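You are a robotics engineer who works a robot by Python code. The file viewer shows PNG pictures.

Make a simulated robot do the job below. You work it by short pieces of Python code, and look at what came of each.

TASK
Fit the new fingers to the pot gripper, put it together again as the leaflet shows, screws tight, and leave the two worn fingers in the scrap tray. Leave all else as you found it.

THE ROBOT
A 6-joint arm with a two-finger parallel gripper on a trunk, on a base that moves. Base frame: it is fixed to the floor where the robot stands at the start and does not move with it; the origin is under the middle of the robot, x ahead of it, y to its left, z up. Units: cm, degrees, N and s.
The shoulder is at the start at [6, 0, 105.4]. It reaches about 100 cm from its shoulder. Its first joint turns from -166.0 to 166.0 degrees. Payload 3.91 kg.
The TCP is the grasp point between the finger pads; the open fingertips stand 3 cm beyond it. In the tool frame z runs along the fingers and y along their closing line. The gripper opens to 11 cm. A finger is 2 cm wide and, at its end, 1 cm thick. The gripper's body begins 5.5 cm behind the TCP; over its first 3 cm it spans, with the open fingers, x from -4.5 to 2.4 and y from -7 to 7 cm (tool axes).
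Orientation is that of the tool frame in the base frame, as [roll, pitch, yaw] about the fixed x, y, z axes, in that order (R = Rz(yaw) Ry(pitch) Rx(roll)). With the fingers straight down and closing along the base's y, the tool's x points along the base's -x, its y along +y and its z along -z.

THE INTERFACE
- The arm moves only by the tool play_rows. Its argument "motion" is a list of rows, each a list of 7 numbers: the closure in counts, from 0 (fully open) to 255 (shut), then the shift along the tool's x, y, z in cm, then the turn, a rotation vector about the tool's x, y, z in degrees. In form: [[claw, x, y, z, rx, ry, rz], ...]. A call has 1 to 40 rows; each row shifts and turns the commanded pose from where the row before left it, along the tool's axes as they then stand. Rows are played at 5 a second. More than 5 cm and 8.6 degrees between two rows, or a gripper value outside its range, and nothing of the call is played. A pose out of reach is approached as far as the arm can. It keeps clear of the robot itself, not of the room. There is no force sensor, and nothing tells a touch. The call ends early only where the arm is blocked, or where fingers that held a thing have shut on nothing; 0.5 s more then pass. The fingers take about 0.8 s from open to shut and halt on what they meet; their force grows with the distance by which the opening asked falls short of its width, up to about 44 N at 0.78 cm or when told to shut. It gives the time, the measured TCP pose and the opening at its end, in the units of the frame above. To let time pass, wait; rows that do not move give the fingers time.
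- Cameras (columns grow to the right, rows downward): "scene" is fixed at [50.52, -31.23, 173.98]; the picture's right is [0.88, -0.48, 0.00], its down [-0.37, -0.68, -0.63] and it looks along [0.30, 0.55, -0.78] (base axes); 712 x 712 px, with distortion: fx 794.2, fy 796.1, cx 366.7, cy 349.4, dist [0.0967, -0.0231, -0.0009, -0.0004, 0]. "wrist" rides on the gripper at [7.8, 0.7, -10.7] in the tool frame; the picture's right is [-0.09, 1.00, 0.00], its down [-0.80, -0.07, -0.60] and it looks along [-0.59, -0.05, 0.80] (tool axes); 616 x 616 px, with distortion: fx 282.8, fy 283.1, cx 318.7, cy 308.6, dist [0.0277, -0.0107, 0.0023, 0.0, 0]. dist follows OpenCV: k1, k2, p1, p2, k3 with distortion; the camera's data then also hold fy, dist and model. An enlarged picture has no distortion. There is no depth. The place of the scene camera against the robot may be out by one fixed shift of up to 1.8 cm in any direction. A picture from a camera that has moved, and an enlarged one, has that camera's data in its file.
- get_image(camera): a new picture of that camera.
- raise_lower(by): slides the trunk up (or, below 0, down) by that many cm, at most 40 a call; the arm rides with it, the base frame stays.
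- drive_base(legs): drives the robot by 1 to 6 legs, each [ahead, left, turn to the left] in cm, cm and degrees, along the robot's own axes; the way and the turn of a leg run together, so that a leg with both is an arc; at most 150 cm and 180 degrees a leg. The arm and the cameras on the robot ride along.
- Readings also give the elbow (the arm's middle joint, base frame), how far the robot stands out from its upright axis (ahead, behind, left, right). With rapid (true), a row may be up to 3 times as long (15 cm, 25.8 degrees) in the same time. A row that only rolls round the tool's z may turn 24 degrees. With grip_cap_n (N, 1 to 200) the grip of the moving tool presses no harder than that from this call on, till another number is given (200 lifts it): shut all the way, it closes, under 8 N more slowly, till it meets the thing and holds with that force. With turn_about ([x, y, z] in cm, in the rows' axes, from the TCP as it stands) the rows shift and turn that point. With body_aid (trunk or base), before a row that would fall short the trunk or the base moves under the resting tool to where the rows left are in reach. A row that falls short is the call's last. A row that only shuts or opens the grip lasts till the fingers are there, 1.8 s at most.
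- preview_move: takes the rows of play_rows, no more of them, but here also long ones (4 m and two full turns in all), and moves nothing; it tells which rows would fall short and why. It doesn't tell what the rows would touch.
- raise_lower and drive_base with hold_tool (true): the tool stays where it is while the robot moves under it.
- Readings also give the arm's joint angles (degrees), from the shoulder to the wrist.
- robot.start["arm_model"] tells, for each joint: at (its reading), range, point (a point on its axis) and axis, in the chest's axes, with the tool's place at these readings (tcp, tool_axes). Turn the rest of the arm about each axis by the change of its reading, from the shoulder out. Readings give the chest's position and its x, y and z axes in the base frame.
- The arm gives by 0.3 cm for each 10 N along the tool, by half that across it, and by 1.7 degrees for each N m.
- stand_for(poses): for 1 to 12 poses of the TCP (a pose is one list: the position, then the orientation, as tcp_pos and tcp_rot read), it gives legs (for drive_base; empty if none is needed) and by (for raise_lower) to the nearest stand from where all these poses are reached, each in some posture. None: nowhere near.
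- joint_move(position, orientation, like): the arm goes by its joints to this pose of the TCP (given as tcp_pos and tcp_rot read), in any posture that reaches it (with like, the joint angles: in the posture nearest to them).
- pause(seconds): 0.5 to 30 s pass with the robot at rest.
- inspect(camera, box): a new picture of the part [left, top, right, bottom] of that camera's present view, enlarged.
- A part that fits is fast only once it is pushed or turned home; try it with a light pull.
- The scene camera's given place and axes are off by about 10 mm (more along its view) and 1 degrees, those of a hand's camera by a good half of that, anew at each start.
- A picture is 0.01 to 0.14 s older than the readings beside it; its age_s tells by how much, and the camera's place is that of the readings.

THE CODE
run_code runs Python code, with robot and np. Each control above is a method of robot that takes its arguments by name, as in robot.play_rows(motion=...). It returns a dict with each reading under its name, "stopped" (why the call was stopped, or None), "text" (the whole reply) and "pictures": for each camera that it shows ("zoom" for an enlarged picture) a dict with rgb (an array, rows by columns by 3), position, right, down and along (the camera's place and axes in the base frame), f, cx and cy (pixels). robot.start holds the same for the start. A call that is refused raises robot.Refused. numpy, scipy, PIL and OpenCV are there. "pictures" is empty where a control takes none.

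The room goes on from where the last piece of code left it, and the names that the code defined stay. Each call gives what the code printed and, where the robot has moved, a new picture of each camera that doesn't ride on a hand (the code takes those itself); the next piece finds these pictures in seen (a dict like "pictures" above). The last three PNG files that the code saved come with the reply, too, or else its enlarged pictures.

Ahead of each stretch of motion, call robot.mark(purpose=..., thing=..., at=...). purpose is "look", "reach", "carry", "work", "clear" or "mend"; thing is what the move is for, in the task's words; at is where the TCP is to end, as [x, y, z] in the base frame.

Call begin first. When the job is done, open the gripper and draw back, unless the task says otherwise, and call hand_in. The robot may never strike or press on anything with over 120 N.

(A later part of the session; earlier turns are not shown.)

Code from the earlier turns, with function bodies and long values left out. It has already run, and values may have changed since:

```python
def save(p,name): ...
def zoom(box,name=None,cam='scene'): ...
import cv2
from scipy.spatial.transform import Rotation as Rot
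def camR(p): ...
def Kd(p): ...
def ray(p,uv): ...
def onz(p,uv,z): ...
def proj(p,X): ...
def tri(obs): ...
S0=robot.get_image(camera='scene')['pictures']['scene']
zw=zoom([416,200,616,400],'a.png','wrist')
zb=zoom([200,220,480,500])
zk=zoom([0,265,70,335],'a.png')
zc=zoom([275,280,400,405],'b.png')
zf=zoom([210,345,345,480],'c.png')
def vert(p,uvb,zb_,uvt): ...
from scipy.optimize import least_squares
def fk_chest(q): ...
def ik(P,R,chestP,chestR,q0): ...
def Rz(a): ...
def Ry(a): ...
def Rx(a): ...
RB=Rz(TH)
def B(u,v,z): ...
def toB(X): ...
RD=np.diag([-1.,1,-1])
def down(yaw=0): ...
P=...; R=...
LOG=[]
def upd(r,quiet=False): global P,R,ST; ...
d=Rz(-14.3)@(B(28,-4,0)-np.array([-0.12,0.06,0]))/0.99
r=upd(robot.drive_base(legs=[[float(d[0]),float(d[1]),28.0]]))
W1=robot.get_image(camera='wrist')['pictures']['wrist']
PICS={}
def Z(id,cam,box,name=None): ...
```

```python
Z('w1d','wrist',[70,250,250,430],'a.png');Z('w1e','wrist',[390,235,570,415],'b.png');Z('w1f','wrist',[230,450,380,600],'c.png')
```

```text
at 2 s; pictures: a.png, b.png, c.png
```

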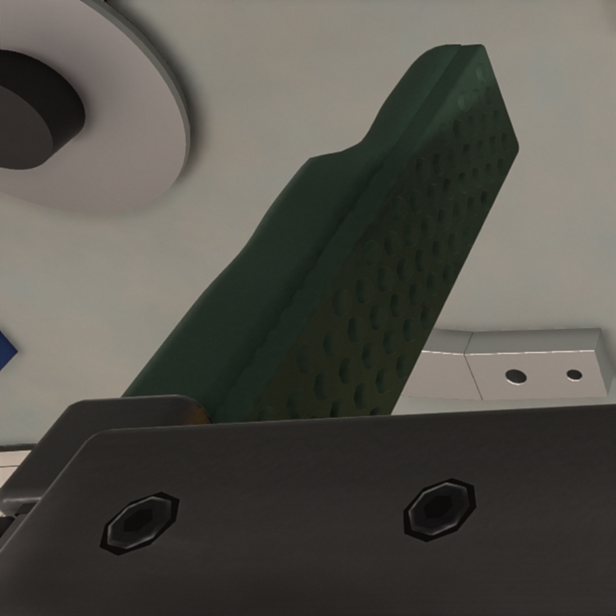

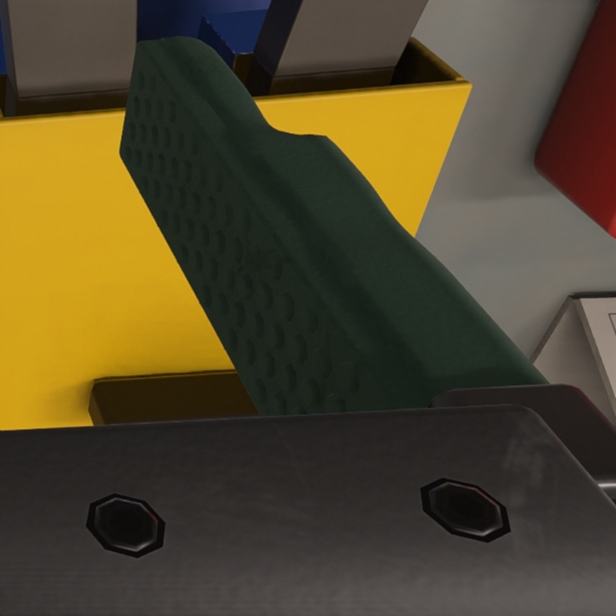

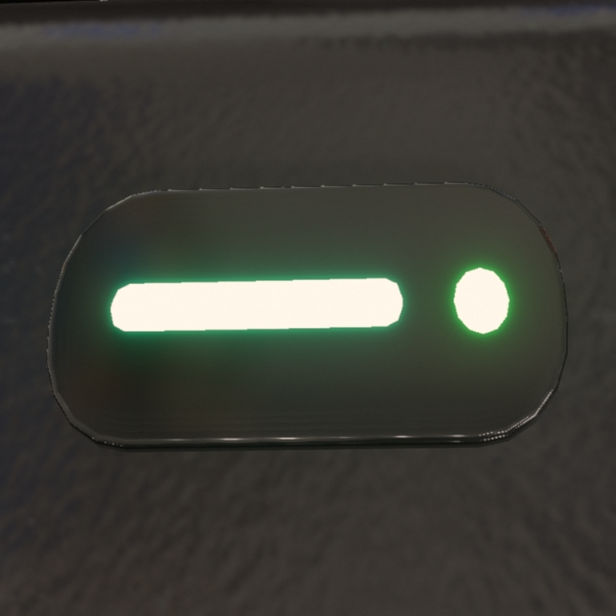

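```python
OBS={}
def O(id,**kw):
    for k,v in kw.items(): OBS[(id,k)]=np.array(v,float)
O('zw',scrFR=(507,465))
O('zf',scrFR=(628,600),oRtipO=(312,587),oRtipI=(318,537),oRkink=(523,270),oRjO=(606,364),oLtipO=(98,458),oLtipI=(151,438),oLkink=(383,192),oLjO=(250,166))
O('zc',covFL=(3,382),covFR=(393,593),covBR=(681,240),covBL=(302,52))
O('w1a',scrFR=(80,304),oRtipO=(251,63),oRtipI=(269,114),oRkink=(241,423),oRjO=(151,399),oLtipO=(500,31),oLtipI=(458,93),oLkink=(360,411),oLjO=(467,369),covFR=(148,528))
O('w1e',covFL=(472,84))
O('sf1',f1h=(407,175.5),f1p=(452,100.5),f1eI=(423,44.5),f1eO=(521,92),f1kink=(274,319),f1jO=(366,413),f1tipO=(114,665),f1tipI=(114,613),f1sI=(324,207),f1sO=(424,258))
O('w1b',f1kink=(356,367),f1jO=(264,348),f1tipO=(226,19),f1tipI=(261,65))
O('w1c',f1h=(324,71.5),f1p=(347,151),f1eI=(401.5,178),f1eO=(312.5,190),f1sI=(356.5,1.5),f1sO=(257,16),f2h=(187.5,542),f2p=(249,540.5),f2eO=(271,514),f2sO=(134,518),f2eI=(283,562))
O('sf2',f2h=(182,223.5),f2p=(104.5,181),f2eO=(46,195),f2eI=(94,131),f2sO=(217,290),f2sI=(262,223),f2kink=(362,290),f2jO=(349,387),f2tipO=(668,492),f2tipI=(640,455))
O('sh1',T_s1=(490,444),T_s2=(412,401),T_s3=(228,301.5),T_s4=(154.5,261.5),T_led=(290,275.5),T_bar=(321.5,295))
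O('w1d',T_s1=(140,523),T_s2=(440,510),T_c1=(484,44),T_c2=(519,149))
O('w1e',T_s3=(126,525),T_s4=(465.5,510),T_c3=(137,41),T_c4=(119,153))
O('w1f',T_led=(482,300.5),T_bar=(257,304.5))
def nominal():
    ws={p['view']:p for p in PICS.values() if p['cam']=='wrist'}
    Rm=Rot.from_matrix([p['R'].T@camR(p) for p in ws.values()]).mean().as_matrix()
    tm=np.mean([p['R'].T@(p['position']-p['P']) for p in ws.values()],0)
    return Rm,tm,ws
PT={};CAL=dict(s=np.zeros(6),w=np.zeros(6),v={})
CONS=[]
def rv(x): return cv2.Rodrigues(np.radians(np.array(x,float)))[0]
def toolpose(p,cal=None):
    cal=cal or CAL
    if p['view'] in WS: Rt=WSR[p['view']]
    elif p['cam']=='wrist': Rt=camR(p)@RN.T
    else: Rt=p['R']
    d=cal['v'].get(p['view'],np.zeros(6))
    return p['P']+d[:3], Rt@rv(d[3:])
def campose(p,cal=None):
    cal=cal or CAL
    if p['cam']=='scene': return SP+cal['s'][:3], SR@rv(cal['s'][3:])
    Pt,Rt=toolpose(p,cal); return Pt+Rt@(TN+cal['w'][:3]), Rt@RN@rv(cal['w'][3:])
SP=np.array(S0['position']);SR=camR(S0)
def C(p):
    if isinstance(p,str): p=PICS[p]
    o,M=campose(p);q=dict(p);q.update(position=o,right=M[:,0],down=M[:,1],along=M[:,2]);return q
def cons_tool(X):
    r=[]
    for a,b in (('T_s1','T_s4'),('T_s2','T_s3')): r+=list((X[a]-X[b]*[1,-1,1])/0.01)
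    r+=list((X['T_s1']-X['T_s2'])[[0,2]]/0.01)
    h=X['T_c1'][0]
    for n,s,t in (('T_c1',1,-1),('T_c2',-1,-1),('T_c3',1,1),('T_c4',-1,1)): r+=list((X[n]-[s*h,5.5*t,X['T_c1'][2]])/0.02)
    r+=[(X['T_c1'][2]-2.97)/0.06]
    return r
CONS.append(cons_tool)
def cons_flat(X):
    z=np.array([X[n][2] for n in X if n[:2] in('f1','f2')]);r=list((z-z.mean())/0.02)
    z=np.array([X[n][2] for n in X if n[:2] in('oR','oL')]);return r+list((z-z.mean())/0.02)
CONS.append(cons_flat)
PT.update(T_c1=np.array([.9,-5.5,3]),T_c2=np.array([-.9,-5.5,3]),T_c3=np.array([.9,5.5,3]),T_c4=np.array([-.9,5.5,3]),T_s1=np.array([2.4,-5,-6.]),T_s2=np.array([2.4,-3,-6.]),T_s3=np.array([2.4,3,-6.]),T_s4=np.array([2.4,5,-6.]),T_led=np.array([3,1,-10.]),T_bar=np.array([3,0,-10.]))
def BA(verbose=True):
    global RN,TN,WS,WSR
    RN,TN,WS=nominal();WSR={k:camR(p)@RN.T for k,p in WS.items()}
    cnt={}
    for (i,n) in OBS: cnt.setdefault(n,set()).add('s' if PICS[i]['cam']=='scene' else PICS[i]['view'])
    names=[n for n in cnt if len(cnt[n])>1 or n.startswith('T_')]
    for n in names:
        if n not in PT: PT[n]=tri([(C(i),uv) for (i,m),uv in OBS.items() if m==n])[0]
    by={}
    for (i,n),uv in OBS.items():
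        if n in names:
            K,d=Kd(PICS[i]);by.setdefault(i,[]).append((n,cv2.undistortPoints(np.array([[uv]]),K,d)[0,0]))
    views=sorted({PICS[i]['view'] for i in by if PICS[i]['cam']=='wrist' or any(n.startswith('T_') for n,_ in by[i])})
    idx={n:k for k,n in enumerate(names)}
    pre={i:(np.array([idx[n] for n,_ in l]),np.array([n.startswith('T_') for n,_ in l]),np.array([u for _,u in l])) for i,l in by.items()}
    def un(x):
        cal=dict(s=x[:6],w=x[6:12],v={v:x[12+6*k:18+6*k] for k,v in enumerate(views)})
        return cal,x[12+6*len(views):].reshape(-1,3)
    def f(x,show=False):
        cal,XX=un(x);r=[cal['s']/[1.5,1.5,1.5,1,1,1],cal['w']/0.6]+[d/SIGV for d in cal['v'].values()]
        for i,(ii,tt,uu) in pre.items():
            p=PICS[i];o,M=campose(p,cal);Y=XX[ii].copy()
            if tt.any(): Pt,Rt=toolpose(p,cal);Y[tt]=Y[tt]@Rt.T+Pt
            c=(Y-o)@M;e=(c[:,:2]/c[:,2:]-uu)*p['f']
            if show:
                for k,ee in zip(ii,e):
                    if np.linalg.norm(ee)>2.2: print('  res',i,names[k],ee)
            sg=np.array([2.5 if names[k].startswith('T_c') else 1.0 for k in ii])
            r.append((e/sg[:,None]).ravel())
        X=dict(zip(names,XX))
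        for c in CONS: r.append(np.array(c(X)))
        return np.concatenate(r)
    x0=np.concatenate([CAL['s'],CAL['w']]+[CAL['v'].get(v,np.zeros(6)) for v in views]+[PT[n] for n in names])
    s=least_squares(f,x0,loss='soft_l1',f_scale=2,max_nfev=25)
    cal,XX=un(s.x);CAL.update(cal);PT.update(dict(zip(names,XX)))
    if verbose:
        f(s.x,True);sd=np.sqrt(np.diag(np.linalg.pinv(s.jac.T@s.jac)))
        print('cost',s.cost,len(s.fun)-len(x0));print('scene',cal['s'],sd[:6]);print('wrist',cal['w'],sd[6:12])
        for v in views[-4:]: print('view',v,cal['v'][v])
SIGV=np.array([.03,.03,.03,.06,.06,.06])
BA()
for n in PT: print(n,PT[n] if n.startswith('T_') else toB(PT[n]))
```

```text
res zw scrFR [ 2.051 -0.877]
  res zf scrFR [ 6.043 27.917]
  res zf oRtipO [ 9.848 -2.467]
  res zf oRtipI [11.846 -2.347]
  res zf oRkink [-0.454 -2.413]
  res zf oRjO [-0.737 -3.34 ]
  res zf oLtipO [1.453 3.743]
  res zf oLtipI [2.449 2.004]
  res zf oLkink [10.866 10.779]
  res zf oLjO [-0.273  6.902]
  res zc covFL [-16.021   0.48 ]
  res zc covFR [-14.713  -0.014]
  res w1a scrFR [5.043 2.938]
  res w1a oRkink [ -6.568 -18.315]
  res w1a oRjO [-11.875  -8.571]
  res w1a oLtipO [10.072  2.587]
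  res w1a oLtipI [8.195 1.896]
  res w1a oLkink [ 2.386 -0.106]
  res w1a oLjO [2.003 9.564]
  res w1a covFR [-11.354   1.796]
  res w1e covFL [-18.696   7.028]
  res w1e T_s3 [ 0.532 -3.871]
  res w1e T_s4 [-1.166 -4.139]
  res w1e T_c3 [-31.195  16.694]
  res w1e T_c4 [-27.932   7.529]
  res sf1 f1h [-4.557 -0.188]
  res sf1 f1p [-6.221  0.592]
  res sf1 f1eI [-7.63  0.53]
  res sf1 f1eO [-4.965  1.432]
  res sf1 f1tipO [ 2.225 -2.766]
  res sf1 f1tipI [ 1.964 -2.288]
  res sf1 f1sI [-2.866 -1.463]
  res w1b f1tipO [ 1.029 -2.847]
  res w1b f1tipI [ 0.998 -2.722]
  res w1c f1sI [-2.945 -1.094]
  res w1c f2h [3.227 4.07 ]
  res w1c f2p [3.123 4.464]
  res w1c f2eO [2.243 5.145]
  res w1c f2sO [2.414 3.315]
  res w1c f2eI [4.031 4.783]
  res sh1 T_s1 [41.797  3.232]
  res sh1 T_s2 [31.099  0.223]
  res sh1 T_s3 [ 5.957 -9.387]
  res sh1 T_s4 [ -3.838 -13.463]
  res sh1 T_led [-3.665  0.1  ]
  res sh1 T_bar [-4.958 -2.771]
  res w1d T_s1 [0.007 3.8  ]
  res w1d T_c1 [15.016 16.881]
  res w1d T_c2 [12.213  6.741]
cost 2448.924738430135 74
scene [ 0.249  0.222 -0.32  -0.239 -0.012  0.306] [0.677 0.895 1.281 0.282 0.342 0.183]
wrist [ 0.212 -0.009 -0.152 -0.413  0.205 -0.123] [0.184 0.047 0.278 0.307 0.215 0.142]
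view 0 [-0.019  0.035  0.018 -0.061 -0.01  -0.061]
view 1 [-0.114  0.026  0.693 -0.03  -0.224 -0.038]
T_c1 [ 0.938 -5.519  3.016]
T_c2 [-0.915 -5.517  3.018]
T_c3 [0.958 5.526 3.017]
T_c4 [-0.917  5.523  3.017]
T_s1 [ 2.207 -5.117 -6.518]
T_s2 [ 2.209 -2.813 -6.52 ]
T_s3 [ 2.2   2.81 -6.53]
T_s4 [ 2.191  5.125 -6.55 ]
T_led [ 3.064  0.681 -9.429]
T_bar [ 3.087 -0.123 -9.425]
scrFR [ 72.923 -17.474  81.694]
oRtipO [ 65.707 -14.238  90.91 ]
oRtipI [ 66.778 -13.681  91.115]
oRkink [ 72.742 -15.197  95.766]
oRjO [ 72.937 -17.218  93.386]
oLtipO [65.737 -7.642 90.48 ]
oLtipI [66.881 -8.345 90.515]
oLkink [74.793 -9.634 91.815]
oLjO [74.939 -4.788 89.348]
covFL [82.266 -1.317 85.822]
covFR [ 76.055 -17.643  96.084]
f1h [ 77.123 -27.821  83.991]
f1p [ 79.586 -27.649  84.023]
f1eI [ 80.526 -26.177  84.186]
f1eO [ 80.884 -28.998  83.806]
f1kink [ 71.992 -27.162  83.825]
f1jO [ 71.114 -30.369  83.64 ]
f1tipO [ 62.438 -28.771  83.63 ]
f1tipI [ 63.508 -28.062  83.631]
f1sI [ 75.243 -26.554  84.03 ]
f1sO [ 75.504 -29.369  83.702]
f2h [ 96.572 -37.664  83.211]
f2p [ 96.674 -35.134  83.277]
f2eO [ 95.291 -33.917  83.283]
f2sO [ 95.082 -39.466  83.098]
f2eI [ 98.201 -34.084  83.176]
at 2 s; pictures: none, as the robot has not moved
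```

```python
import scipy.optimize as so
def least_squares(f,x0,**kw):
    if 'loss' in kw:
        s=so.least_squares(f,x0,method='lm',xtol=1e-6,ftol=1e-6)
        return so.least_squares(f,s.x,x_scale='jac',loss='soft_l1',f_scale=2,max_nfev=8)
    return so.least_squares(f,x0,**kw)
import time;t=time.time()
BA();print(time.time()-t)
for n in PT: print(n,PT[n] if n.startswith('T_') else toB(PT[n]))
print(TN,RN)
```

```text
cost 14.817341279156004 74
scene [-0.423  0.479  1.638 -1.268  0.854 -0.571] [0.255 0.27  0.485 0.125 0.138 0.087]
wrist [-0.335 -0.031  0.623 -0.903 -0.155 -0.511] [0.045 0.019 0.082 0.121 0.105 0.061]
view 0 [-0.005  0.006  0.002 -0.015  0.002 -0.024]
view 1 [ 0.005 -0.007 -0.003  0.008 -0.009 -0.002]
0.49030041694641113
T_c1 [ 0.953 -5.495  2.967]
T_c2 [-0.956 -5.5    2.965]
T_c3 [0.956 5.504 2.967]
T_c4 [-0.949  5.506  2.967]
T_s1 [ 2.159 -4.656 -6.207]
T_s2 [ 2.158 -2.553 -6.209]
T_s3 [ 2.16   2.552 -6.206]
T_s4 [ 2.16   4.655 -6.207]
T_led [ 2.316  0.655 -8.638]
T_bar [ 2.346 -0.179 -8.644]
scrFR [ 73.483 -18.169  80.752]
oRtipO [ 66.401 -14.07   87.691]
oRtipI [ 67.571 -13.371  87.694]
oRkink [ 76.645 -12.916  87.693]
oRjO [ 75.475 -16.282  87.694]
oLtipO [66.362 -7.543 87.699]
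oLtipI [67.561 -8.233 87.692]
oLkink [76.606 -8.571 87.694]
oLjO [75.38  -5.235 87.693]
covFL [79.777 -5.101 89.419]
covFR [ 79.602 -16.541  89.798]
f1h [ 78.723 -28.695  80.573]
f1p [ 81.37  -28.529  80.572]
f1eI [ 82.455 -26.97   80.57 ]
f1eO [ 82.639 -29.944  80.57 ]
f1kink [ 73.191 -27.964  80.567]
f1jO [ 72.219 -31.356  80.572]
f1tipO [ 63.042 -29.697  80.573]
f1tipI [ 64.172 -28.95   80.57 ]
f1sI [ 76.715 -27.324  80.566]
f1sO [ 76.879 -30.312  80.567]
f2h [ 98.673 -38.961  80.573]
f2p [ 98.788 -36.316  80.573]
f2eO [ 97.328 -35.037  80.567]
f2sO [ 97.083 -40.833  80.565]
f2eI [100.292 -35.22   80.57 ]
[  7.861   0.686 -10.744] [[-0.087 -0.8   -0.594]
 [ 0.996 -0.071 -0.051]
 [-0.001 -0.596  0.803]]
at 2 s; pictures: none, as the robot has not moved
```

```python
def oz(i,uv,z): return toB(onz(C(i),uv,z))
def vz(i,uv0,z0,uv1): return [toB(x) for x in vert(C(i),uv0,z0,uv1)]
print('finger thick',vz('sf1',(114,665),80.57,(121,688)),vz('sf2',(46,195),80.57,(39,219)),vz('sf2',(217,290),80.57,(208,314)))
print('cover',[oz('zc',uv,89.8) for uv in [(3,381),(393,592),(681,240),(302,52)]])
print('handle',vz('zc',(489,274),89.8,(492,222)))
h=np.array([oz('zc',uv,91.75) for uv in [(327,145),(492,224),(518,193),(355,114)]]);print(h,h.mean(0))
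print('skirt',vz('zc',(393,592),89.8,(393,657)),vz('zc',(548,408),89.8,(549,438)))
print('tray',[oz('S0',(a/2,b/2),83.4) for a,b in [(116,738),(296,838),(520,592),(357,513)]], vz('S0',(150,433),79.5,(148,419)))
print('edge',oz('S0',(0,378.5),79.5),oz('S0',(500,710),79.5),'lid',oz('S0',(593,540),80),oz('S0',(550,535),80),'sieve',oz('S0',(615,690),83))
print('leaf',oz('S0',(267,278),79.5),oz('S0',(82,172),79.5),oz('S0',(640,428),79.5))
print('key',[oz('zk',uv,81.7) for uv in [(20,212),(478,445),(627,311)]])
```

```text
finger thick [array([ 63.043, -29.687,  80.57 ]), array([ 63.142, -29.845,  79.149])] [array([ 97.327, -35.046,  80.57 ]), array([ 97.328, -35.05 ,  79.273])] [array([ 97.072, -40.849,  80.57 ]), array([ 97.072, -40.848,  79.246])]
cover [array([79.562, -5.289, 89.8  ]), array([ 79.624, -16.527,  89.8  ]), array([ 92.371, -16.486,  89.8  ]), array([92.277, -5.191, 89.8  ])]
handle [array([ 88.827, -13.148,  89.8  ]), array([ 88.853, -13.189,  91.783])]
[[ 88.679  -8.477  91.75 ]
 [ 88.824 -13.209  91.75 ]
 [ 89.996 -13.195  91.75 ]
 [ 89.894  -8.477  91.75 ]] [ 89.348 -10.839  91.75 ]
skirt [array([ 79.624, -16.527,  89.8  ]), array([ 79.617, -16.516,  87.141])] [array([ 86.151, -16.595,  89.8  ]), array([ 86.177, -16.638,  88.616])]
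tray [array([63.189, 21.005, 83.4  ]), array([63.814,  4.92 , 83.4  ]), array([89.91,  6.07, 83.4 ]), array([89.321, 21.85 , 83.4  ])] [array([63.696,  5.462, 79.5  ]), array([64.024,  5.261, 82.837])]
edge [58.913 29.52  79.5  ] [ 58.48  -51.877  79.5  ] lid [ 82.906 -52.697  80.   ] [ 80.459 -47.875  80.   ] sieve [ 66.279 -61.346  83.   ]
leaf [96.209  9.928 79.5  ] [98.165 52.759 79.5  ] [102.697 -51.541  79.5  ]
key [array([70.477, 41.131, 81.7  ]), array([71.043, 31.899, 81.7  ]), array([74.172, 32.03 , 81.7  ])]
at 2 s; pictures: none, as the robot has not moved
```

```python
from scipy.spatial.transform import Slerp
GR=0
def cnt(w): return int(np.clip(round(255*(1-w/11.0)),0,255))
def rows_from(poses,P0,R0):
    rows=[]
    for p,r,g in poses:
        rows.append([int(round(g))]+[float(x) for x in R0.T@(p-P0)]+[float(x) for x in Rot.from_matrix(R0.T@r).as_rotvec(degrees=True)])
        P0,R0=p,r
    return rows
def plan(wps,P0,R0,g0,smooth=1.5):
    # wps: (P,R,grip counts or None,cm per row[,deg per row])
    T=[0];Ps=[P0];Rs=[R0];G=[g0]
    for w in wps:
        p=np.array(w[0],float);r=Rs[-1] if w[1] is None else w[1];g=G[-1] if w[2] is None else w[2];v=w[3];a=w[4] if len(w)>4 else 8.0
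        n=max(np.linalg.norm(p-Ps[-1])/v,np.degrees(Rot.from_matrix(Rs[-1].T@r).magnitude())/a,0.3)
        T.append(T[-1]+n);Ps.append(p);Rs.append(r);G.append(g)
    T=np.array(T);Ps=np.array(Ps);sl=Slerp(T,Rot.from_matrix(Rs));tot=T[-1]+smooth;N=int(np.ceil(tot));out=[]
    for k in range(1,N+1):
        t=np.clip(tot*k/N-np.linspace(0,smooth,15),0,T[-1])
        out.append((np.array([np.interp(t,T,Ps[:,j]).mean() for j in range(3)]),sl(t).mean().as_matrix(),np.interp(t,T,G).mean()))
    return out
CP,CR=None,None
def play(poses,P0,R0,**kw):
    global GR,CP,CR
    rows=rows_from(poses,P0,R0)
    for i in range(0,len(rows),40):
        r=robot.play_rows(motion=rows[i:i+40],**kw)
        if r['stopped']: print(r['text']);break
    CP,CR,GR=poses[-1];GR=int(round(GR));upd(r)
    print(' rows',len(rows),'err',toB(P-CP),toB(Rot.from_matrix(R@CR.T).as_rotvec(degrees=True)))
    return r
def go(wps,frm='meas',smooth=1.5,**kw):
    P0,R0=(P,R) if frm=='meas' else (CP,CR)
    return play(plan(wps,P0,R0,GR,smooth),P0,R0,**kw)
def prev(wps):
    rows=rows_from([(np.array(w[0]),w[1],0) for w in wps],P,R);print(robot.preview_move(motion=rows)['text'])
def mark(pu,th,at): robot.mark(purpose=pu,thing=th,at=[float(x) for x in at])
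mark('reach','pot gripper cover',B(89.4,-10.84,93.2))
r=go([(B(89.4,-10.84,98),down(90),cnt(4),4.5)])
print(r['pictures'].keys())
Z('w2','wrist',None,'a.png')
```

```text
t 6.0 B [ 89.117 -10.766  98.04 ] rotB [ 0.2 -0.1 89.8] w 4.19 q [-0.3, 44.0, 0.0, 73.9, 0.1, 62.2, -90.0] stop None
 rows 13 err [-0.283  0.074  0.04 ] [ 0.1  0.2 -0.2]
dict_keys([])
at 6 s; pictures: scene, a.png
```

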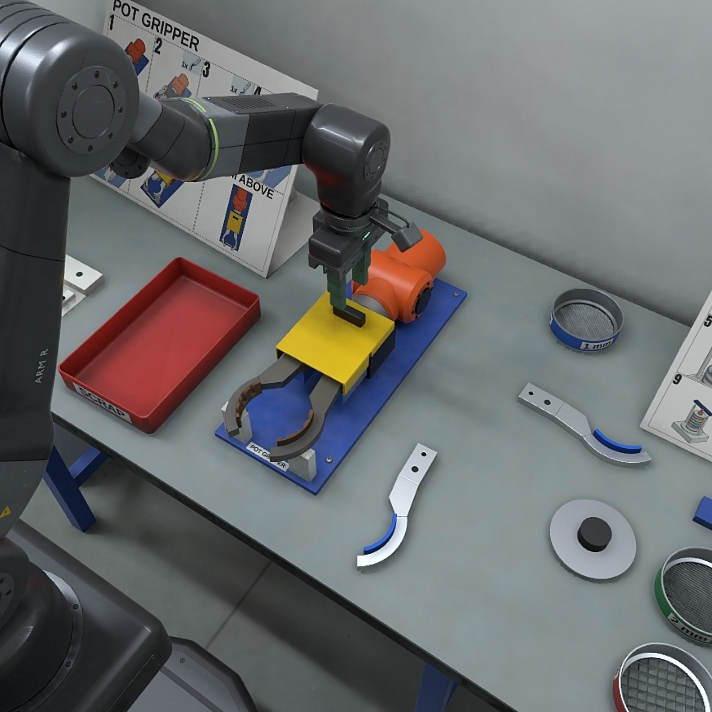

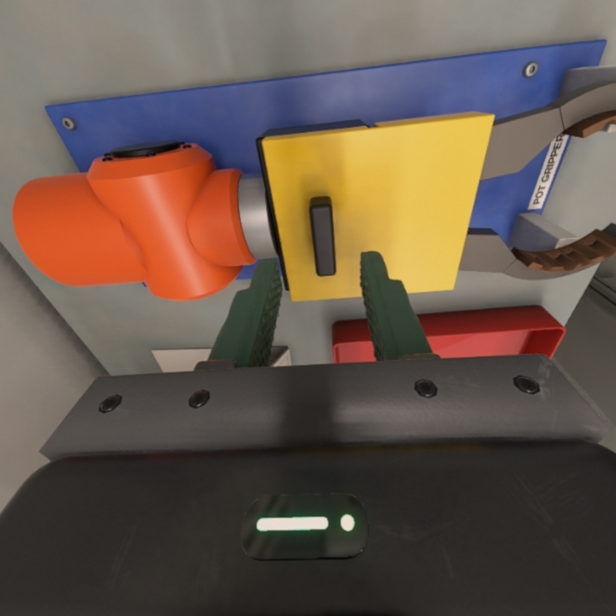

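```python
Z('w2a','wrist',[240,40,560,360],'a.png');Z('w2b','wrist',[30,80,150,200],'b.png');Z('sh2','scene',[300,195,480,375],'c.png')
```

```text
at 6 s; pictures: a.png, b.png, c.png
```

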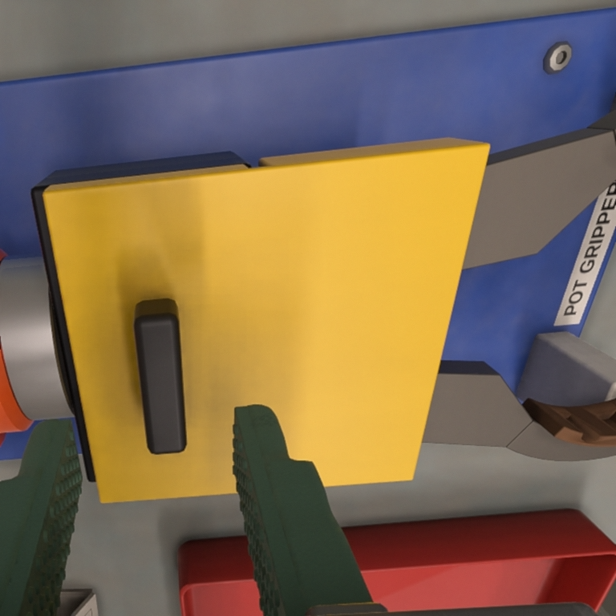

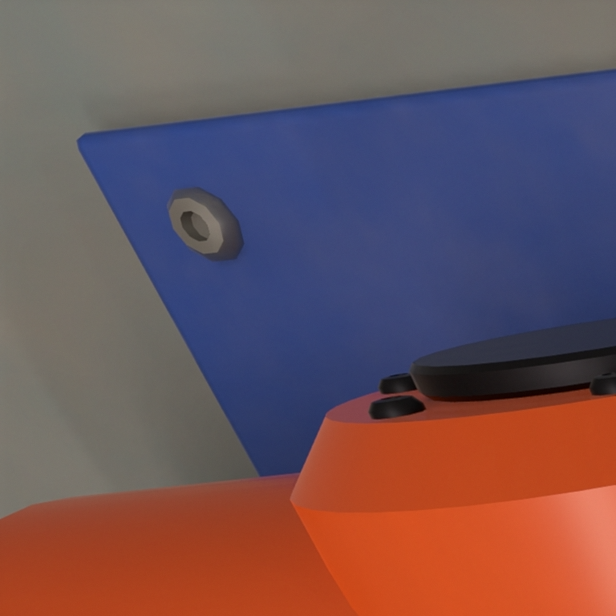

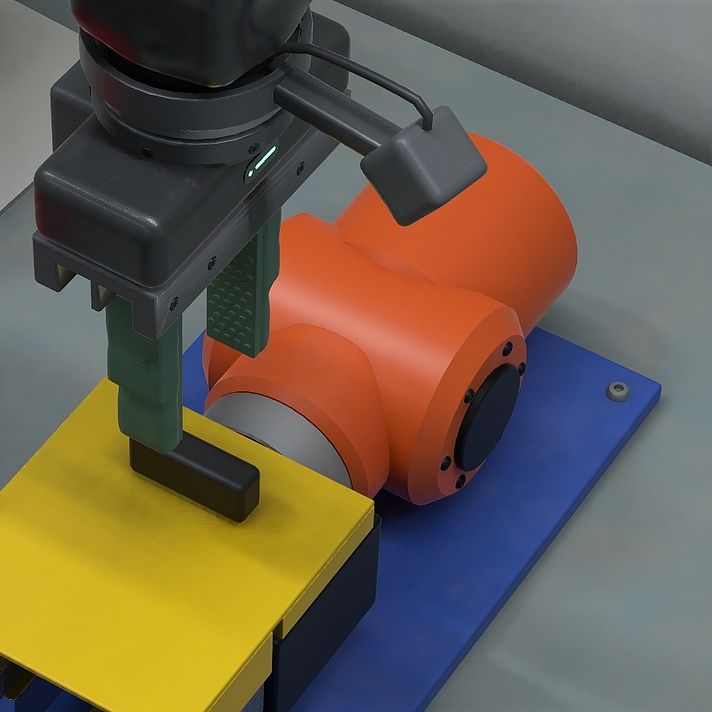

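```python
O('w2a',scrFR=(561,57),covFR=(490,145),covFL=(413,479.5),covBL=(101,503),covBR=(44,190),oRkink=(538,254),oLkink=(499,375),oLjO=(506,447))
O('w2b',scrBR=(195.5,226.5))
O('sh2',scrBR=(618.5,388.5),T_led=(250.5,173.5),T_bar=(265.5,157.5),T_s4=(174,303),T_s3=(212,263),T_s2=(301,168))
BA()
for n in PT:
    if n[:3] in('cov','scr') or n in('f1h','f2h','oRkink','oLkink'): print(n,toB(PT[n]))
print([oz('w2a',uv,91.7) for uv in [(135,316),(179,313),(186,451),(149,454)]])
```

```text
res zw scrFR [0.941 2.016]
  res zf scrFR [0.015 2.316]
  res w1e T_c3 [-2.117  1.497]
  res w1e T_c4 [-2.737  1.844]
cost 34.43755835785132 99
scene [ 0.154  1.407 -0.068 -1.213  0.721 -0.582] [0.168 0.17  0.239 0.075 0.093 0.075]
wrist [-0.265 -0.01   0.555 -0.997 -0.015 -0.519] [0.034 0.013 0.079 0.077 0.074 0.061]
view 0 [ 0.011  0.016  0.037 -0.177 -0.088  0.001]
view 1 [-0.047 -0.048 -0.009 -0.005  0.073 -0.015]
view 2 [ 0.028  0.023 -0.025  0.075  0.008 -0.009]
scrFR [ 73.265 -18.199  81.378]
oRkink [ 76.238 -13.15   88.426]
oLkink [76.221 -8.911 88.413]
covFL [79.325 -5.505 90.048]
covFR [ 79.42  -16.5    89.977]
f1h [ 78.344 -28.472  81.373]
f2h [ 97.782 -38.438  81.373]
covBR [ 91.829 -16.468  90.1  ]
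covBL [91.764 -5.387 90.06 ]
scrBR [108.561 -17.855  81.308]
[array([ 89.515, -13.234,  91.7  ]), array([ 88.215, -13.213,  91.7  ]), array([88.229, -8.511, 91.7  ]), array([89.516, -8.496, 91.7  ])]
at 6 s; pictures: none, as the robot has not moved
```

```python
for v,p in WS.items(): print(v,p['R'].T@(p['position']-p['P']),Rot.from_matrix(RN.T@p['R'].T@camR(p)).as_rotvec(degrees=True))
def fkcheck(l):
    p,r=fk_chest(l['joint angles']);cR=np.array(l['chest axes']).T;cp=np.array(l['chest position'])
    Rm=Rot.from_euler('xyz',l['tcp_rot'],degrees=True).as_matrix()
    print(toB(cp),Rot.from_matrix(cR).as_euler('xyz',degrees=True),l['robot x, y, heading'],'d',toB(np.array(l['tcp_pos'])-(cp+cR@p)),toB(Rot.from_matrix(Rm@(cR@r).T).as_rotvec(degrees=True)))
for l in [robot.start]+LOG: fkcheck(l)
SIGV=np.array([.12,.12,.12,.15,.15,.15])
BA()
for n in PT:
    if n[:3] in('cov','scr') or n in('f1h','f1p','f1eI','f1eO','f2h','oRkink','oLkink'): print(n,toB(PT[n]))
```

```text
0 [  7.869   0.81  -10.766] [-0.09   0.053 -0.04 ]
1 [  7.853   0.562 -10.723] [-0.062 -0.052  0.044]
2 [  7.798   0.515 -10.682] [ 0.151 -0.001 -0.004]
[  0.065  -0.069 105.41 ] [0.023 0.052 0.   ] [-0.12, 0.06, 0.3] d [ 0.028 -0.208 -0.158] [ 0.12   0.159 -0.004]
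[ 27.503  -4.144 105.47 ] [ 0.025  0.063 27.918] [25.98, 9.68, 27.9] d [ 0.286 -0.028 -0.081] [-0.046 -0.005 -0.022]
[ 27.606  -4.143 105.49 ] [-0.     0.085 27.91 ] [25.99, 9.69, 27.9] d [-0.078 -0.055 -0.06 ] [ 0.041  0.067 -0.067]
cost 21.59101697889659 99
scene [-0.05   1.199  0.193 -1.216  0.773 -0.563] [0.271 0.34  0.45  0.117 0.138 0.121]
wrist [-0.313  0.006  0.586 -0.941 -0.103 -0.501] [0.046 0.017 0.081 0.133 0.097 0.071]
view 0 [ 0.014  0.063  0.096 -0.131 -0.072 -0.03 ]
view 1 [-0.121 -0.101 -0.021 -0.034  0.013 -0.033]
view 2 [ 0.103  0.024 -0.073  0.048  0.022 -0.017]
scrFR [ 73.263 -18.198  81.22 ]
oRkink [ 76.247 -13.121  88.241]
oLkink [76.233 -8.86  88.227]
covFL [79.358 -5.436 89.864]
covFR [ 79.441 -16.49   89.803]
f1h [ 78.337 -28.532  81.187]
f1p [ 80.929 -28.367  81.187]
f1eI [ 81.991 -26.84   81.184]
f1eO [ 82.172 -29.751  81.185]
f2h [ 97.866 -38.563  81.187]
covBR [ 91.912 -16.469  89.933]
covBL [91.86  -5.329 89.879]
scrBR [108.707 -17.894  81.136]
at 6 s; pictures: none, as the robot has not moved
```

```python
r=go([(P+B(-0.3,-0.05,-4.7),down(90),None,2.0)])
def grip(c,n=1,**kw):
    global GR
    r=robot.play_rows(motion=[[c,0,0,0,0,0,0]]*n,**kw);GR=c;return upd(r)
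grip(255)
for l in LOG[-2:]: fkcheck(l)
Z('w3','wrist',None,'a.png');Z('sh3','scene',[270,225,450,405],'b.png')
```

```text
t 7.2 B [ 88.964 -10.82   93.18 ] rotB [-0.4  0.1 90.3] w 4.19 q [-0.2, 47.3, 0.0, 76.9, -0.1, 55.3, -90.5] stop None
 rows 4 err [ 0.146 -0.004 -0.16 ] [-0.099 -0.4    0.3  ]
t 8.5 B [ 89.1   -10.734  93.34 ] rotB [-0.2  0.1 90.4] w 1.35 q [-0.3, 47.3, 0.0, 76.8, -0.1, 55.5, -90.4] stop None
[ 27.614  -4.147 105.49 ] [ 0.005  0.093 27.91 ] [25.99, 9.69, 27.9] d [ 0.124  0.054 -0.259] [ 0.009  0.059 -0.071]
[ 27.664  -4.14  105.49 ] [ 0.003  0.12  27.91 ] [26.0, 9.69, 27.9] d [ 0.199  0.036 -0.116] [0.01  0.132 0.029]
at 9 s; pictures: scene, a.png, b.png
```

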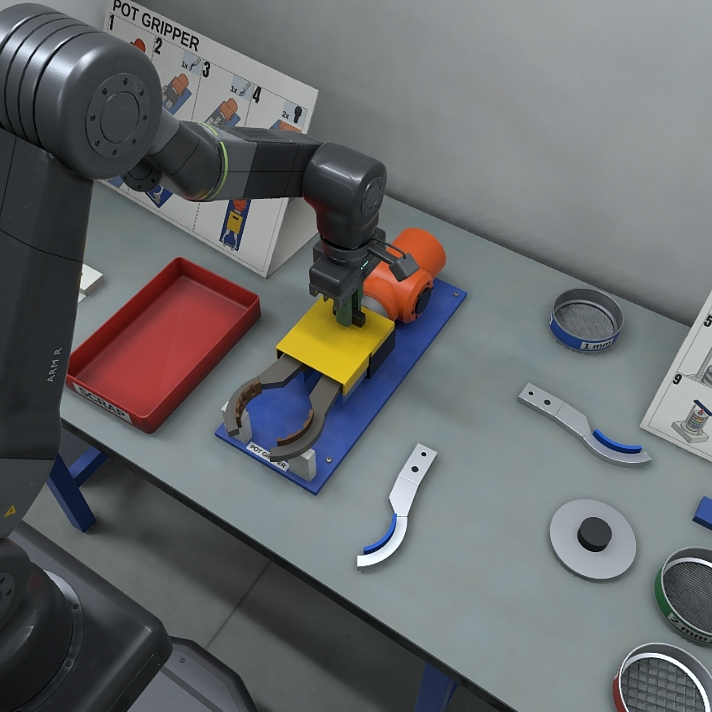

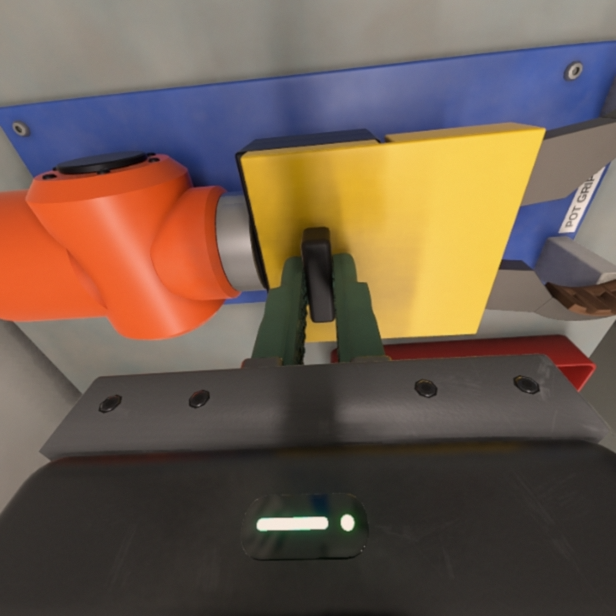

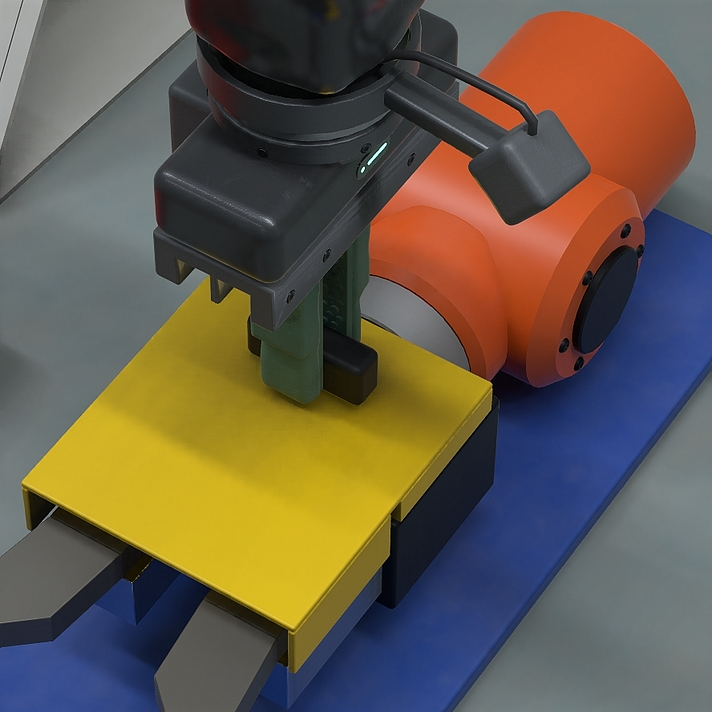

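```python
Z('w3a','wrist',[225,20,605,400],'a.png');Z('w3b','wrist',[0,80,120,200],'b.png')
def T4(p,r): M=np.eye(4);M[:3,:3]=r;M[:3,3]=p;return M
def Tl(l): return T4(np.array(l['tcp_pos']),Rot.from_euler('xyz',l['tcp_rot'],degrees=True).as_matrix())
CH={0:Tl(LOG[0]),1:T4(B(89.4,-10.84,98),down(90))}
CH[2]=CH[1]@np.linalg.inv(Tl(LOG[1]))@T4(CP,CR);CH[3]=CH[2]
for k in CH: print(k,toB(Tl(LOG[k])[:3,3]-CH[k][:3,3]),toB(Rot.from_matrix(Tl(LOG[k])[:3,:3]@CH[k][:3,:3].T).as_rotvec(degrees=True)))
CP,CR=CH[3][:3,3].copy(),CH[3][:3,:3].copy()
COV_SEAT=(CP.copy(),CR.copy())
mark('carry','pot gripper cover',B(76,-41,85))
r=go([(CP+[0,0,1.8],None,None,0.6),(CP+[0,0,5.5],None,None,2)],frm='cmd')
Z('w4','wrist',None,'c.png')
```

```text
0 [0. 0. 0.] [0. 0. 0.]
1 [-0.283  0.074  0.04 ] [ 0.1  0.2 -0.2]
2 [-0.153  0.079 -0.119] [ 0.002 -0.2    0.101]
3 [-0.016  0.165  0.041] [ 0.001 -0.     0.2  ]
t 10.4 B [ 88.809 -10.918  98.79 ] rotB [-0.3  0.1 90.3] w 1.35 q [-0.3, 42.7, 0.0, 74.7, -0.1, 62.3, -90.4] stop None
 rows 7 err [-0.308 -0.019 -0.009] [ 0.001 -0.1    0.101]
at 10 s; pictures: scene, a.png, b.png, c.png
```

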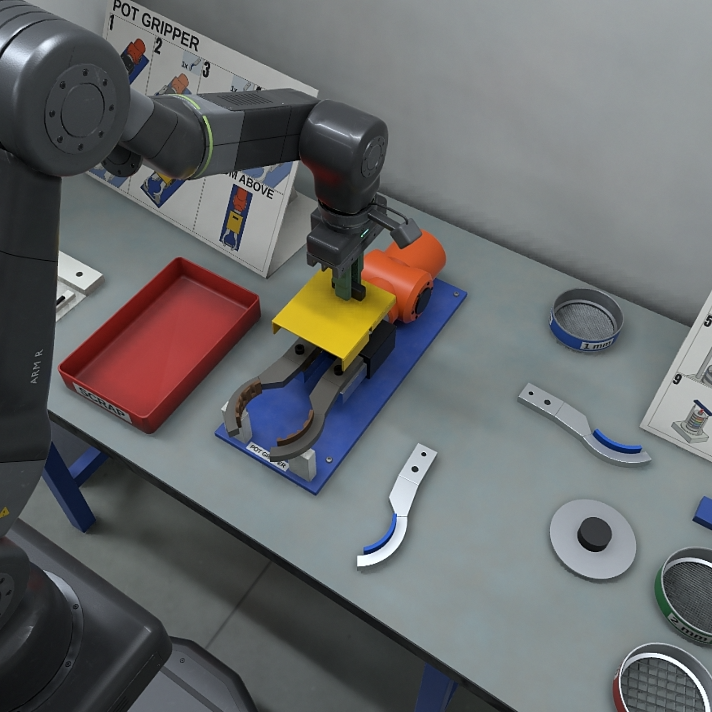

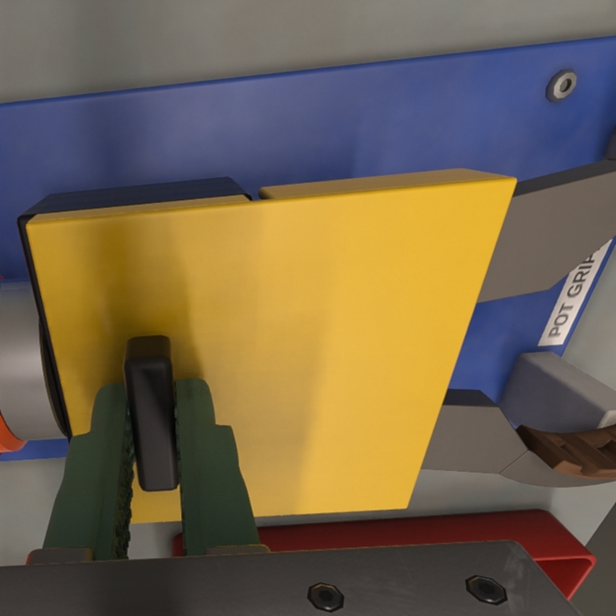

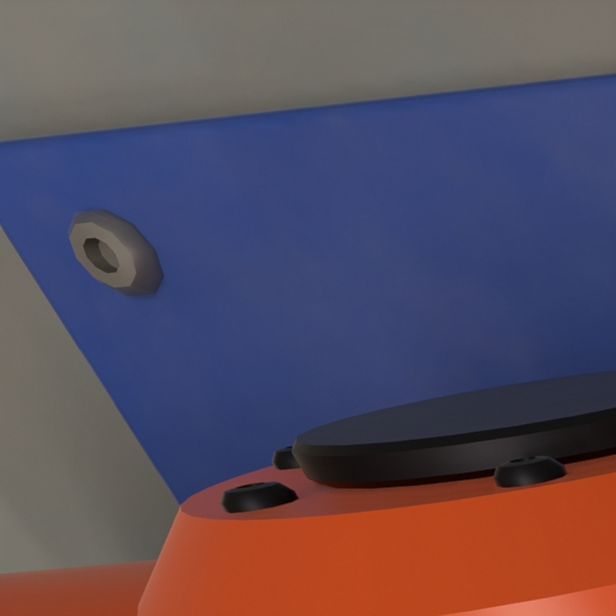

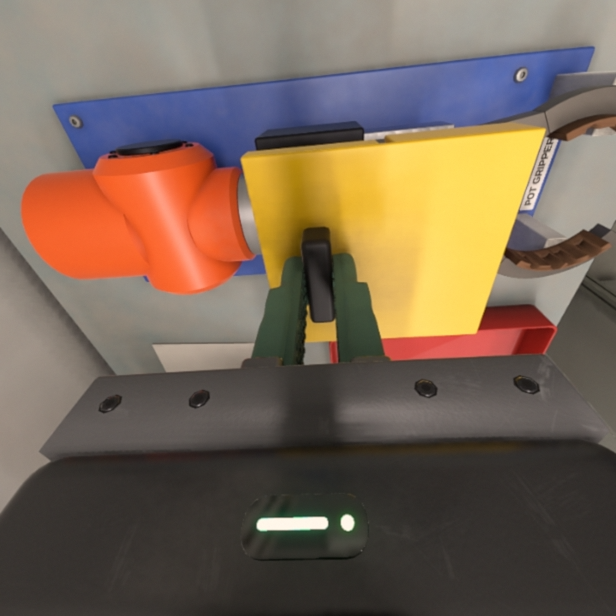

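```python
CH[4]=T4(CP,CR)
_play=play
def play(poses,P0,R0,**kw):
    r=_play(poses,P0,R0,**kw);CH[len(LOG)-1]=T4(CP,CR);return r
def grip(c,n=1,**kw):
    global GR
    r=robot.play_rows(motion=[[int(x),0,0,0,0,0,0] for x in np.atleast_1d(c)]*n,**kw);GR=int(np.atleast_1d(c)[-1]);upd(r);CH[len(LOG)-1]=T4(CP,CR);return r
def go(wps,smooth=1.5,**kw): return play(plan(wps,CP,CR,GR,smooth),CP,CR,**kw)
O('w3a',scrFR=(566,84.5),covFR=(517,179),covFL=(407,508),covBR=(26,223),oLkink=(498,406),oLjO=(499,473))
O('w3b',scrBR=(101.5,255.5))
O('sh3',T_led=(362.5,169.5),T_bar=(377,153.5),T_s4=(290,295.5),T_s3=(326.5,256),T_s2=(411,159.5))
Rc=RB@Ry(12)@Rz(90)@RD
r=go([(B(82,-27,99),None,None,4.5),(B(75.5,-41.5,93),Rc,None,4.5),(B(75.5,-41.5,86.6),Rc,None,2.5)],smooth=2)
Z('w5','wrist',None,'a.png');Z('w5a','wrist',[20,150,420,400],'b.png');Z('sh5','scene',[400,450,600,650],'c.png')
```

```text
t 13.6 B [ 75.242 -41.536  86.73 ] rotB [11.9 -0.  90. ] w 1.35 q [32.4, 57.3, 0.0, 71.8, -7.4, 60.9, -118.6] stop None
 rows 13 err [-0.258 -0.036  0.13 ] [ 0.  -0.1  0. ]
at 14 s; pictures: scene, a.png, b.png, c.png
```

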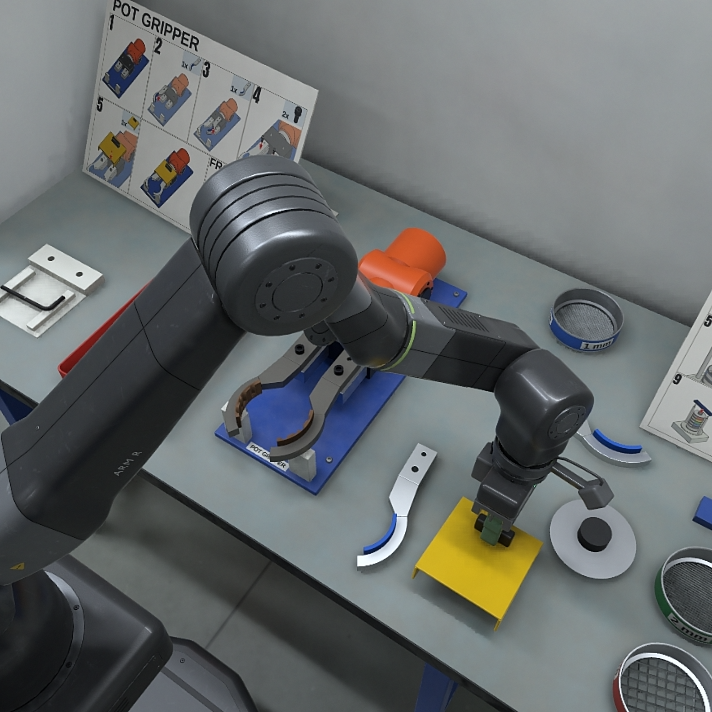

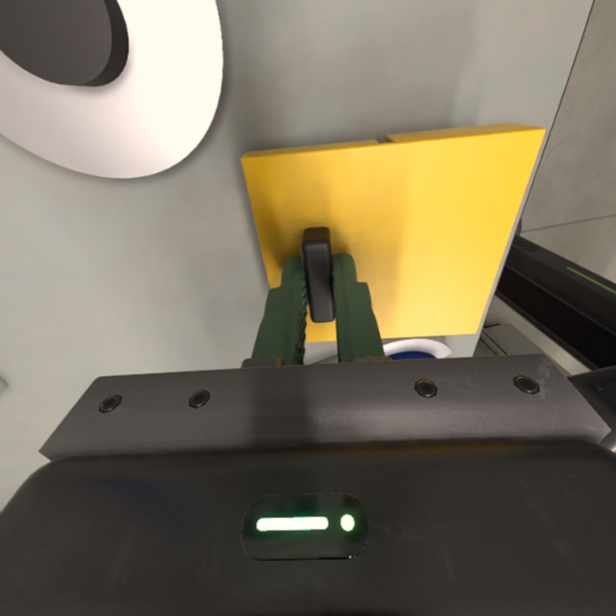

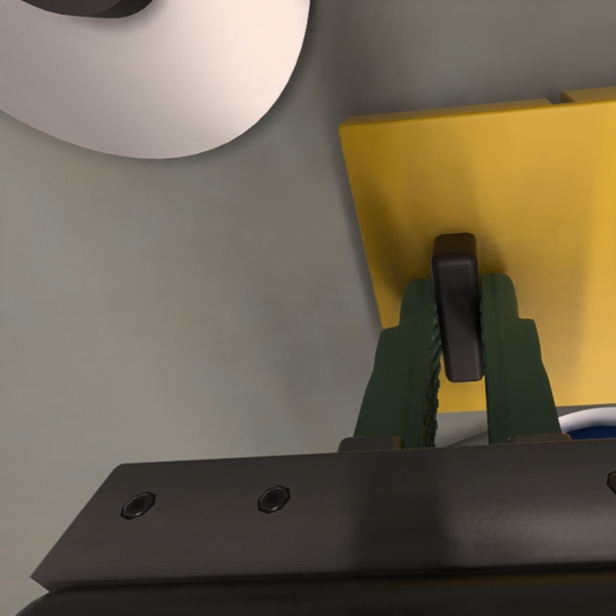

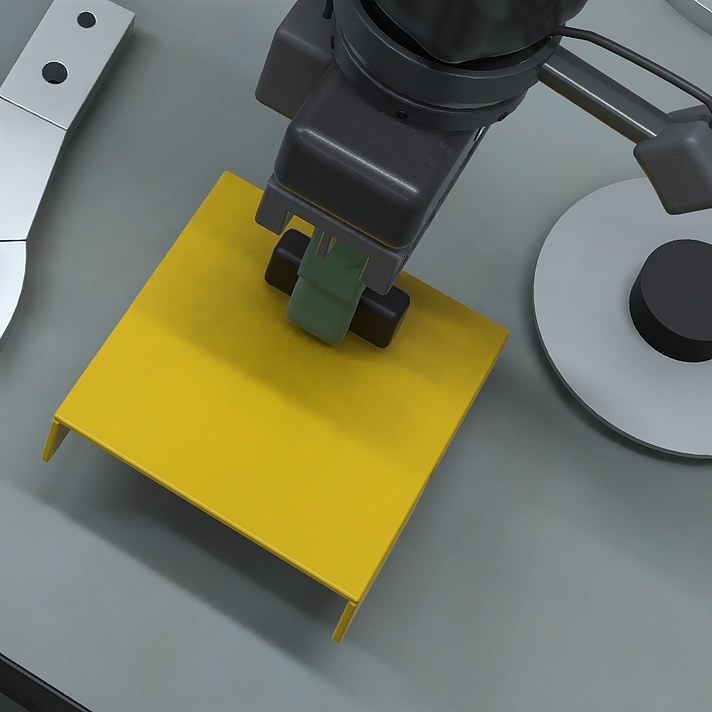

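```python
Z('w5b','wrist',[225,20,605,400],'a.png')
RN,TN,WS=nominal()
for v,p in WS.items():
    if v==0: continue
    T=CH[v-1];l=LOG[v-1];pf,rf=fk_chest(l['joint angles']);cR=np.array(l['chest axes']).T;cp=np.array(l['chest position'])
    Rt=camR(p)@RN.T
    print(v,'tcp',toB(p['P']-T[:3,3]),'cam',toB(p['position']-Rt@TN-T[:3,3]),'fk',toB(cp+cR@pf-T[:3,3]),'| rot',toB(Rot.from_matrix(p['R']@T[:3,:3].T).as_rotvec(degrees=True)),toB(Rot.from_matrix(Rt@T[:3,:3].T).as_rotvec(degrees=True)),toB(Rot.from_matrix(cR@rf@T[:3,:3].T).as_rotvec(degrees=True)))
Z('ss1','scene',[275,320,365,410],'b.png')
```

```text
1 tcp [0. 0. 0.] cam [-0.042 -0.107  0.068] fk [-0.286  0.028  0.081] | rot [0. 0. 0.] [ 0.027 -0.077 -0.062] [0.046 0.005 0.022]
2 tcp [-0.283  0.074  0.04 ] cam [-0.143  0.048  0.037] fk [-0.205  0.128  0.1  ] | rot [ 0.1  0.2 -0.2] [-0.035  0.259 -0.193] [ 0.059  0.132 -0.133]
4 tcp [-0.016  0.165  0.041] cam [-0.124  0.147 -0.081] fk [-0.215  0.129  0.156] | rot [ 0.001 -0.     0.2  ] [ 0.035 -0.04   0.136] [-0.009 -0.132  0.171]
5 tcp [-0.308 -0.019 -0.009] cam [-0.353  0.178  0.041] fk [-0.371  0.126  0.16 ] | rot [ 0.001 -0.1    0.101] [ 0.041 -0.103  0.098] [-0.015 -0.062  0.161]
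6 tcp [-0.258 -0.036  0.13 ] cam [-0.213 -0.098  0.009] fk [-0.31  -0.124  0.236] | rot [ 0.  -0.1  0. ] [-0.108 -0.205  0.078] [-0.128 -0.252  0.002]
at 14 s; pictures: a.png, b.png
```

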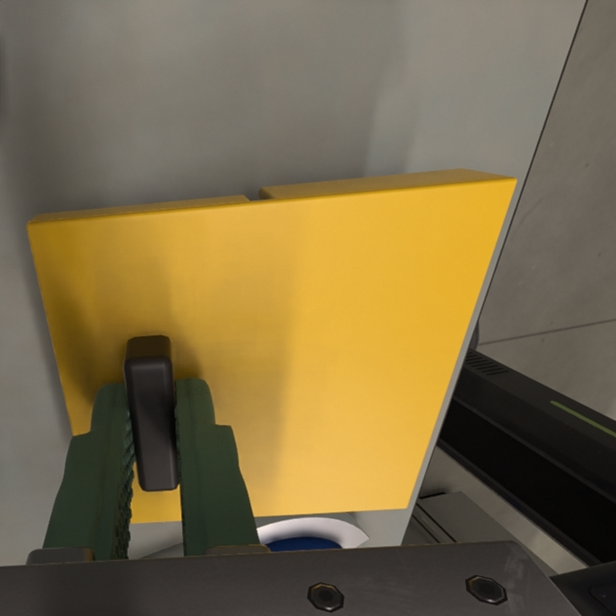

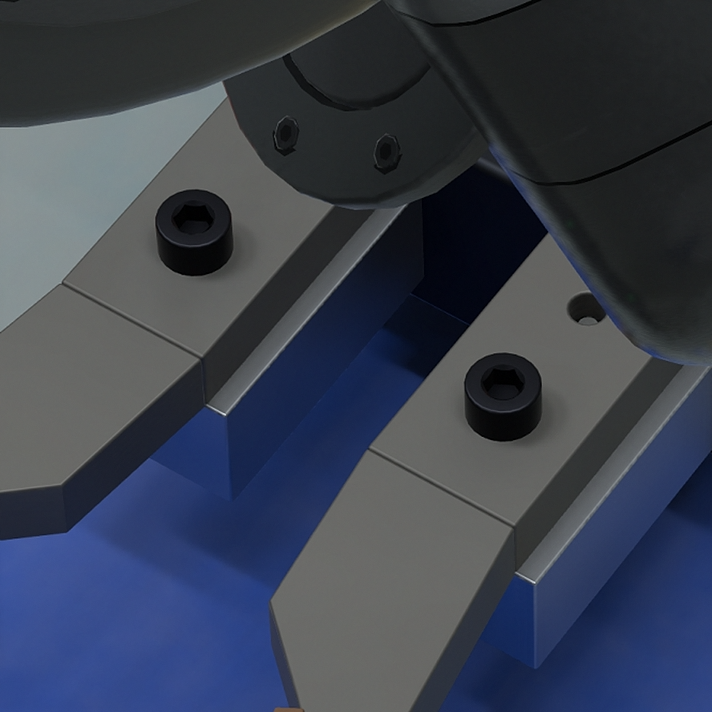

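```python
def fkpose(l):
    pf,rf=fk_chest(l['joint angles']);U,_,Vt=np.linalg.svd(np.array(l['chest axes']).T);cR=U@Vt
    U,_,Vt=np.linalg.svd(cR@rf)
    return np.array(l['chest position'])+cR@pf,U@Vt
VP={}
def viewprior(v):
    if v in VP: return VP[v]
    L=[robot.start]+LOG;l=L[v]
    off=np.mean([np.array(x['tcp_pos'])-fkpose(x)[0] for x in L[max(0,v-8):v+9]],0)
    pf,rf=fkpose(l);T=Tl(l);ps=[pf+off,T[:3,3]];rs=[rf,T[:3,:3]];w=[2,1]
    for p in PICS.values():
        if p['cam']=='wrist' and p['view']==v:
            Rt=camR(p)@RN.T;ps.append(p['position']-Rt@TN);rs.append(Rt);w.append(1);break
    VP[v]=(np.average(ps,0,w),Rot.from_matrix(rs).mean().as_matrix());return VP[v]
def toolpose(p,cal=None):
    cal=cal or CAL;v=p if isinstance(p,int) else p['view']
    Pt,Rt=viewprior(v);d=cal['v'].get(v,np.zeros(6))
    return Pt+d[:3], Rt@rv(d[3:])
SIGV=np.array([.06,.06,.06,.07,.07,.07])
O('w5b',T_kFR=(517,179),T_kFL=(407,508),T_kBR=(26,223))
O('sh5',T_kFR=(356,601),T_kFL=(55,416),T_kBR=(509,334))
O('sh3',T_kFR=(294,627),T_kFL=(22,484),T_kBR=(493,384))
Pt,Rt=toolpose(4)
for n in('FR','FL','BR'): PT['T_k'+n]=Rt.T@(PT['cov'+n]-Pt)
VP.clear();BA()
def show(*pre):
    for n in PT:
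        if n.startswith(pre): print(n,PT[n] if n.startswith('T_') else toB(PT[n]))
show('cov','scr','f1h','f1p','f1e','f2h','oRk','T_k')
zf_=PT['f1h'][2]
print('thick',vz('sf2',(46,195),zf_,(39,219)),vz('sf2',(217,290),zf_,(208,314)))
Pt,Rt=toolpose(len(LOG));print(toB(Pt),toB(Pt-CP),toB(Pt+Rt@PT['T_kBR']))
```

```text
res w1e T_c4 [-2.085  1.28 ]
cost 25.6359571953135 132
scene [-0.018  0.953  0.494 -1.216  0.679 -0.55 ] [0.142 0.147 0.184 0.072 0.082 0.065]
wrist [-0.258 -0.029  0.504 -0.944 -0.049 -0.471] [0.034 0.012 0.076 0.072 0.067 0.058]
view 1 [-0.056 -0.016  0.003 -0.026 -0.001 -0.007]
view 2 [ 0.032  0.038 -0.026 -0.005  0.011 -0.032]
view 4 [-0.007 -0.056 -0.009  0.037  0.016  0.004]
view 6 [ 0.023  0.011  0.003 -0.009 -0.013  0.031]
scrFR [ 73.251 -18.155  81.142]
oRkink [ 76.249 -13.06   88.199]
covFL [79.372 -5.34  89.826]
covFR [ 79.459 -16.439  89.761]
f1h [ 78.353 -28.526  81.099]
f1p [ 80.954 -28.358  81.099]
f1eI [ 82.019 -26.824  81.097]
f1eO [ 82.201 -29.747  81.097]
f2h [ 97.949 -38.582  81.099]
covBR [ 91.991 -16.399  89.867]
covBL [91.924 -5.222 89.835]
scrBR [108.855 -17.815  81.006]
T_kFR [5.551 9.548 3.43 ]
T_kFL [-5.523  9.603  3.416]
T_kBR [ 5.569 -2.975  3.536]
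thick [array([ 96.623, -34.742,  81.099]), array([ 96.623, -34.742,  79.825])] [array([ 96.371, -40.444,  81.099]), array([ 96.37 , -40.44 ,  79.798])]
[ 75.301 -41.614  86.689] [-0.199 -0.114  0.089] [ 77.487 -47.189  82.625]
at 14 s; pictures: none, as the robot has not moved
```

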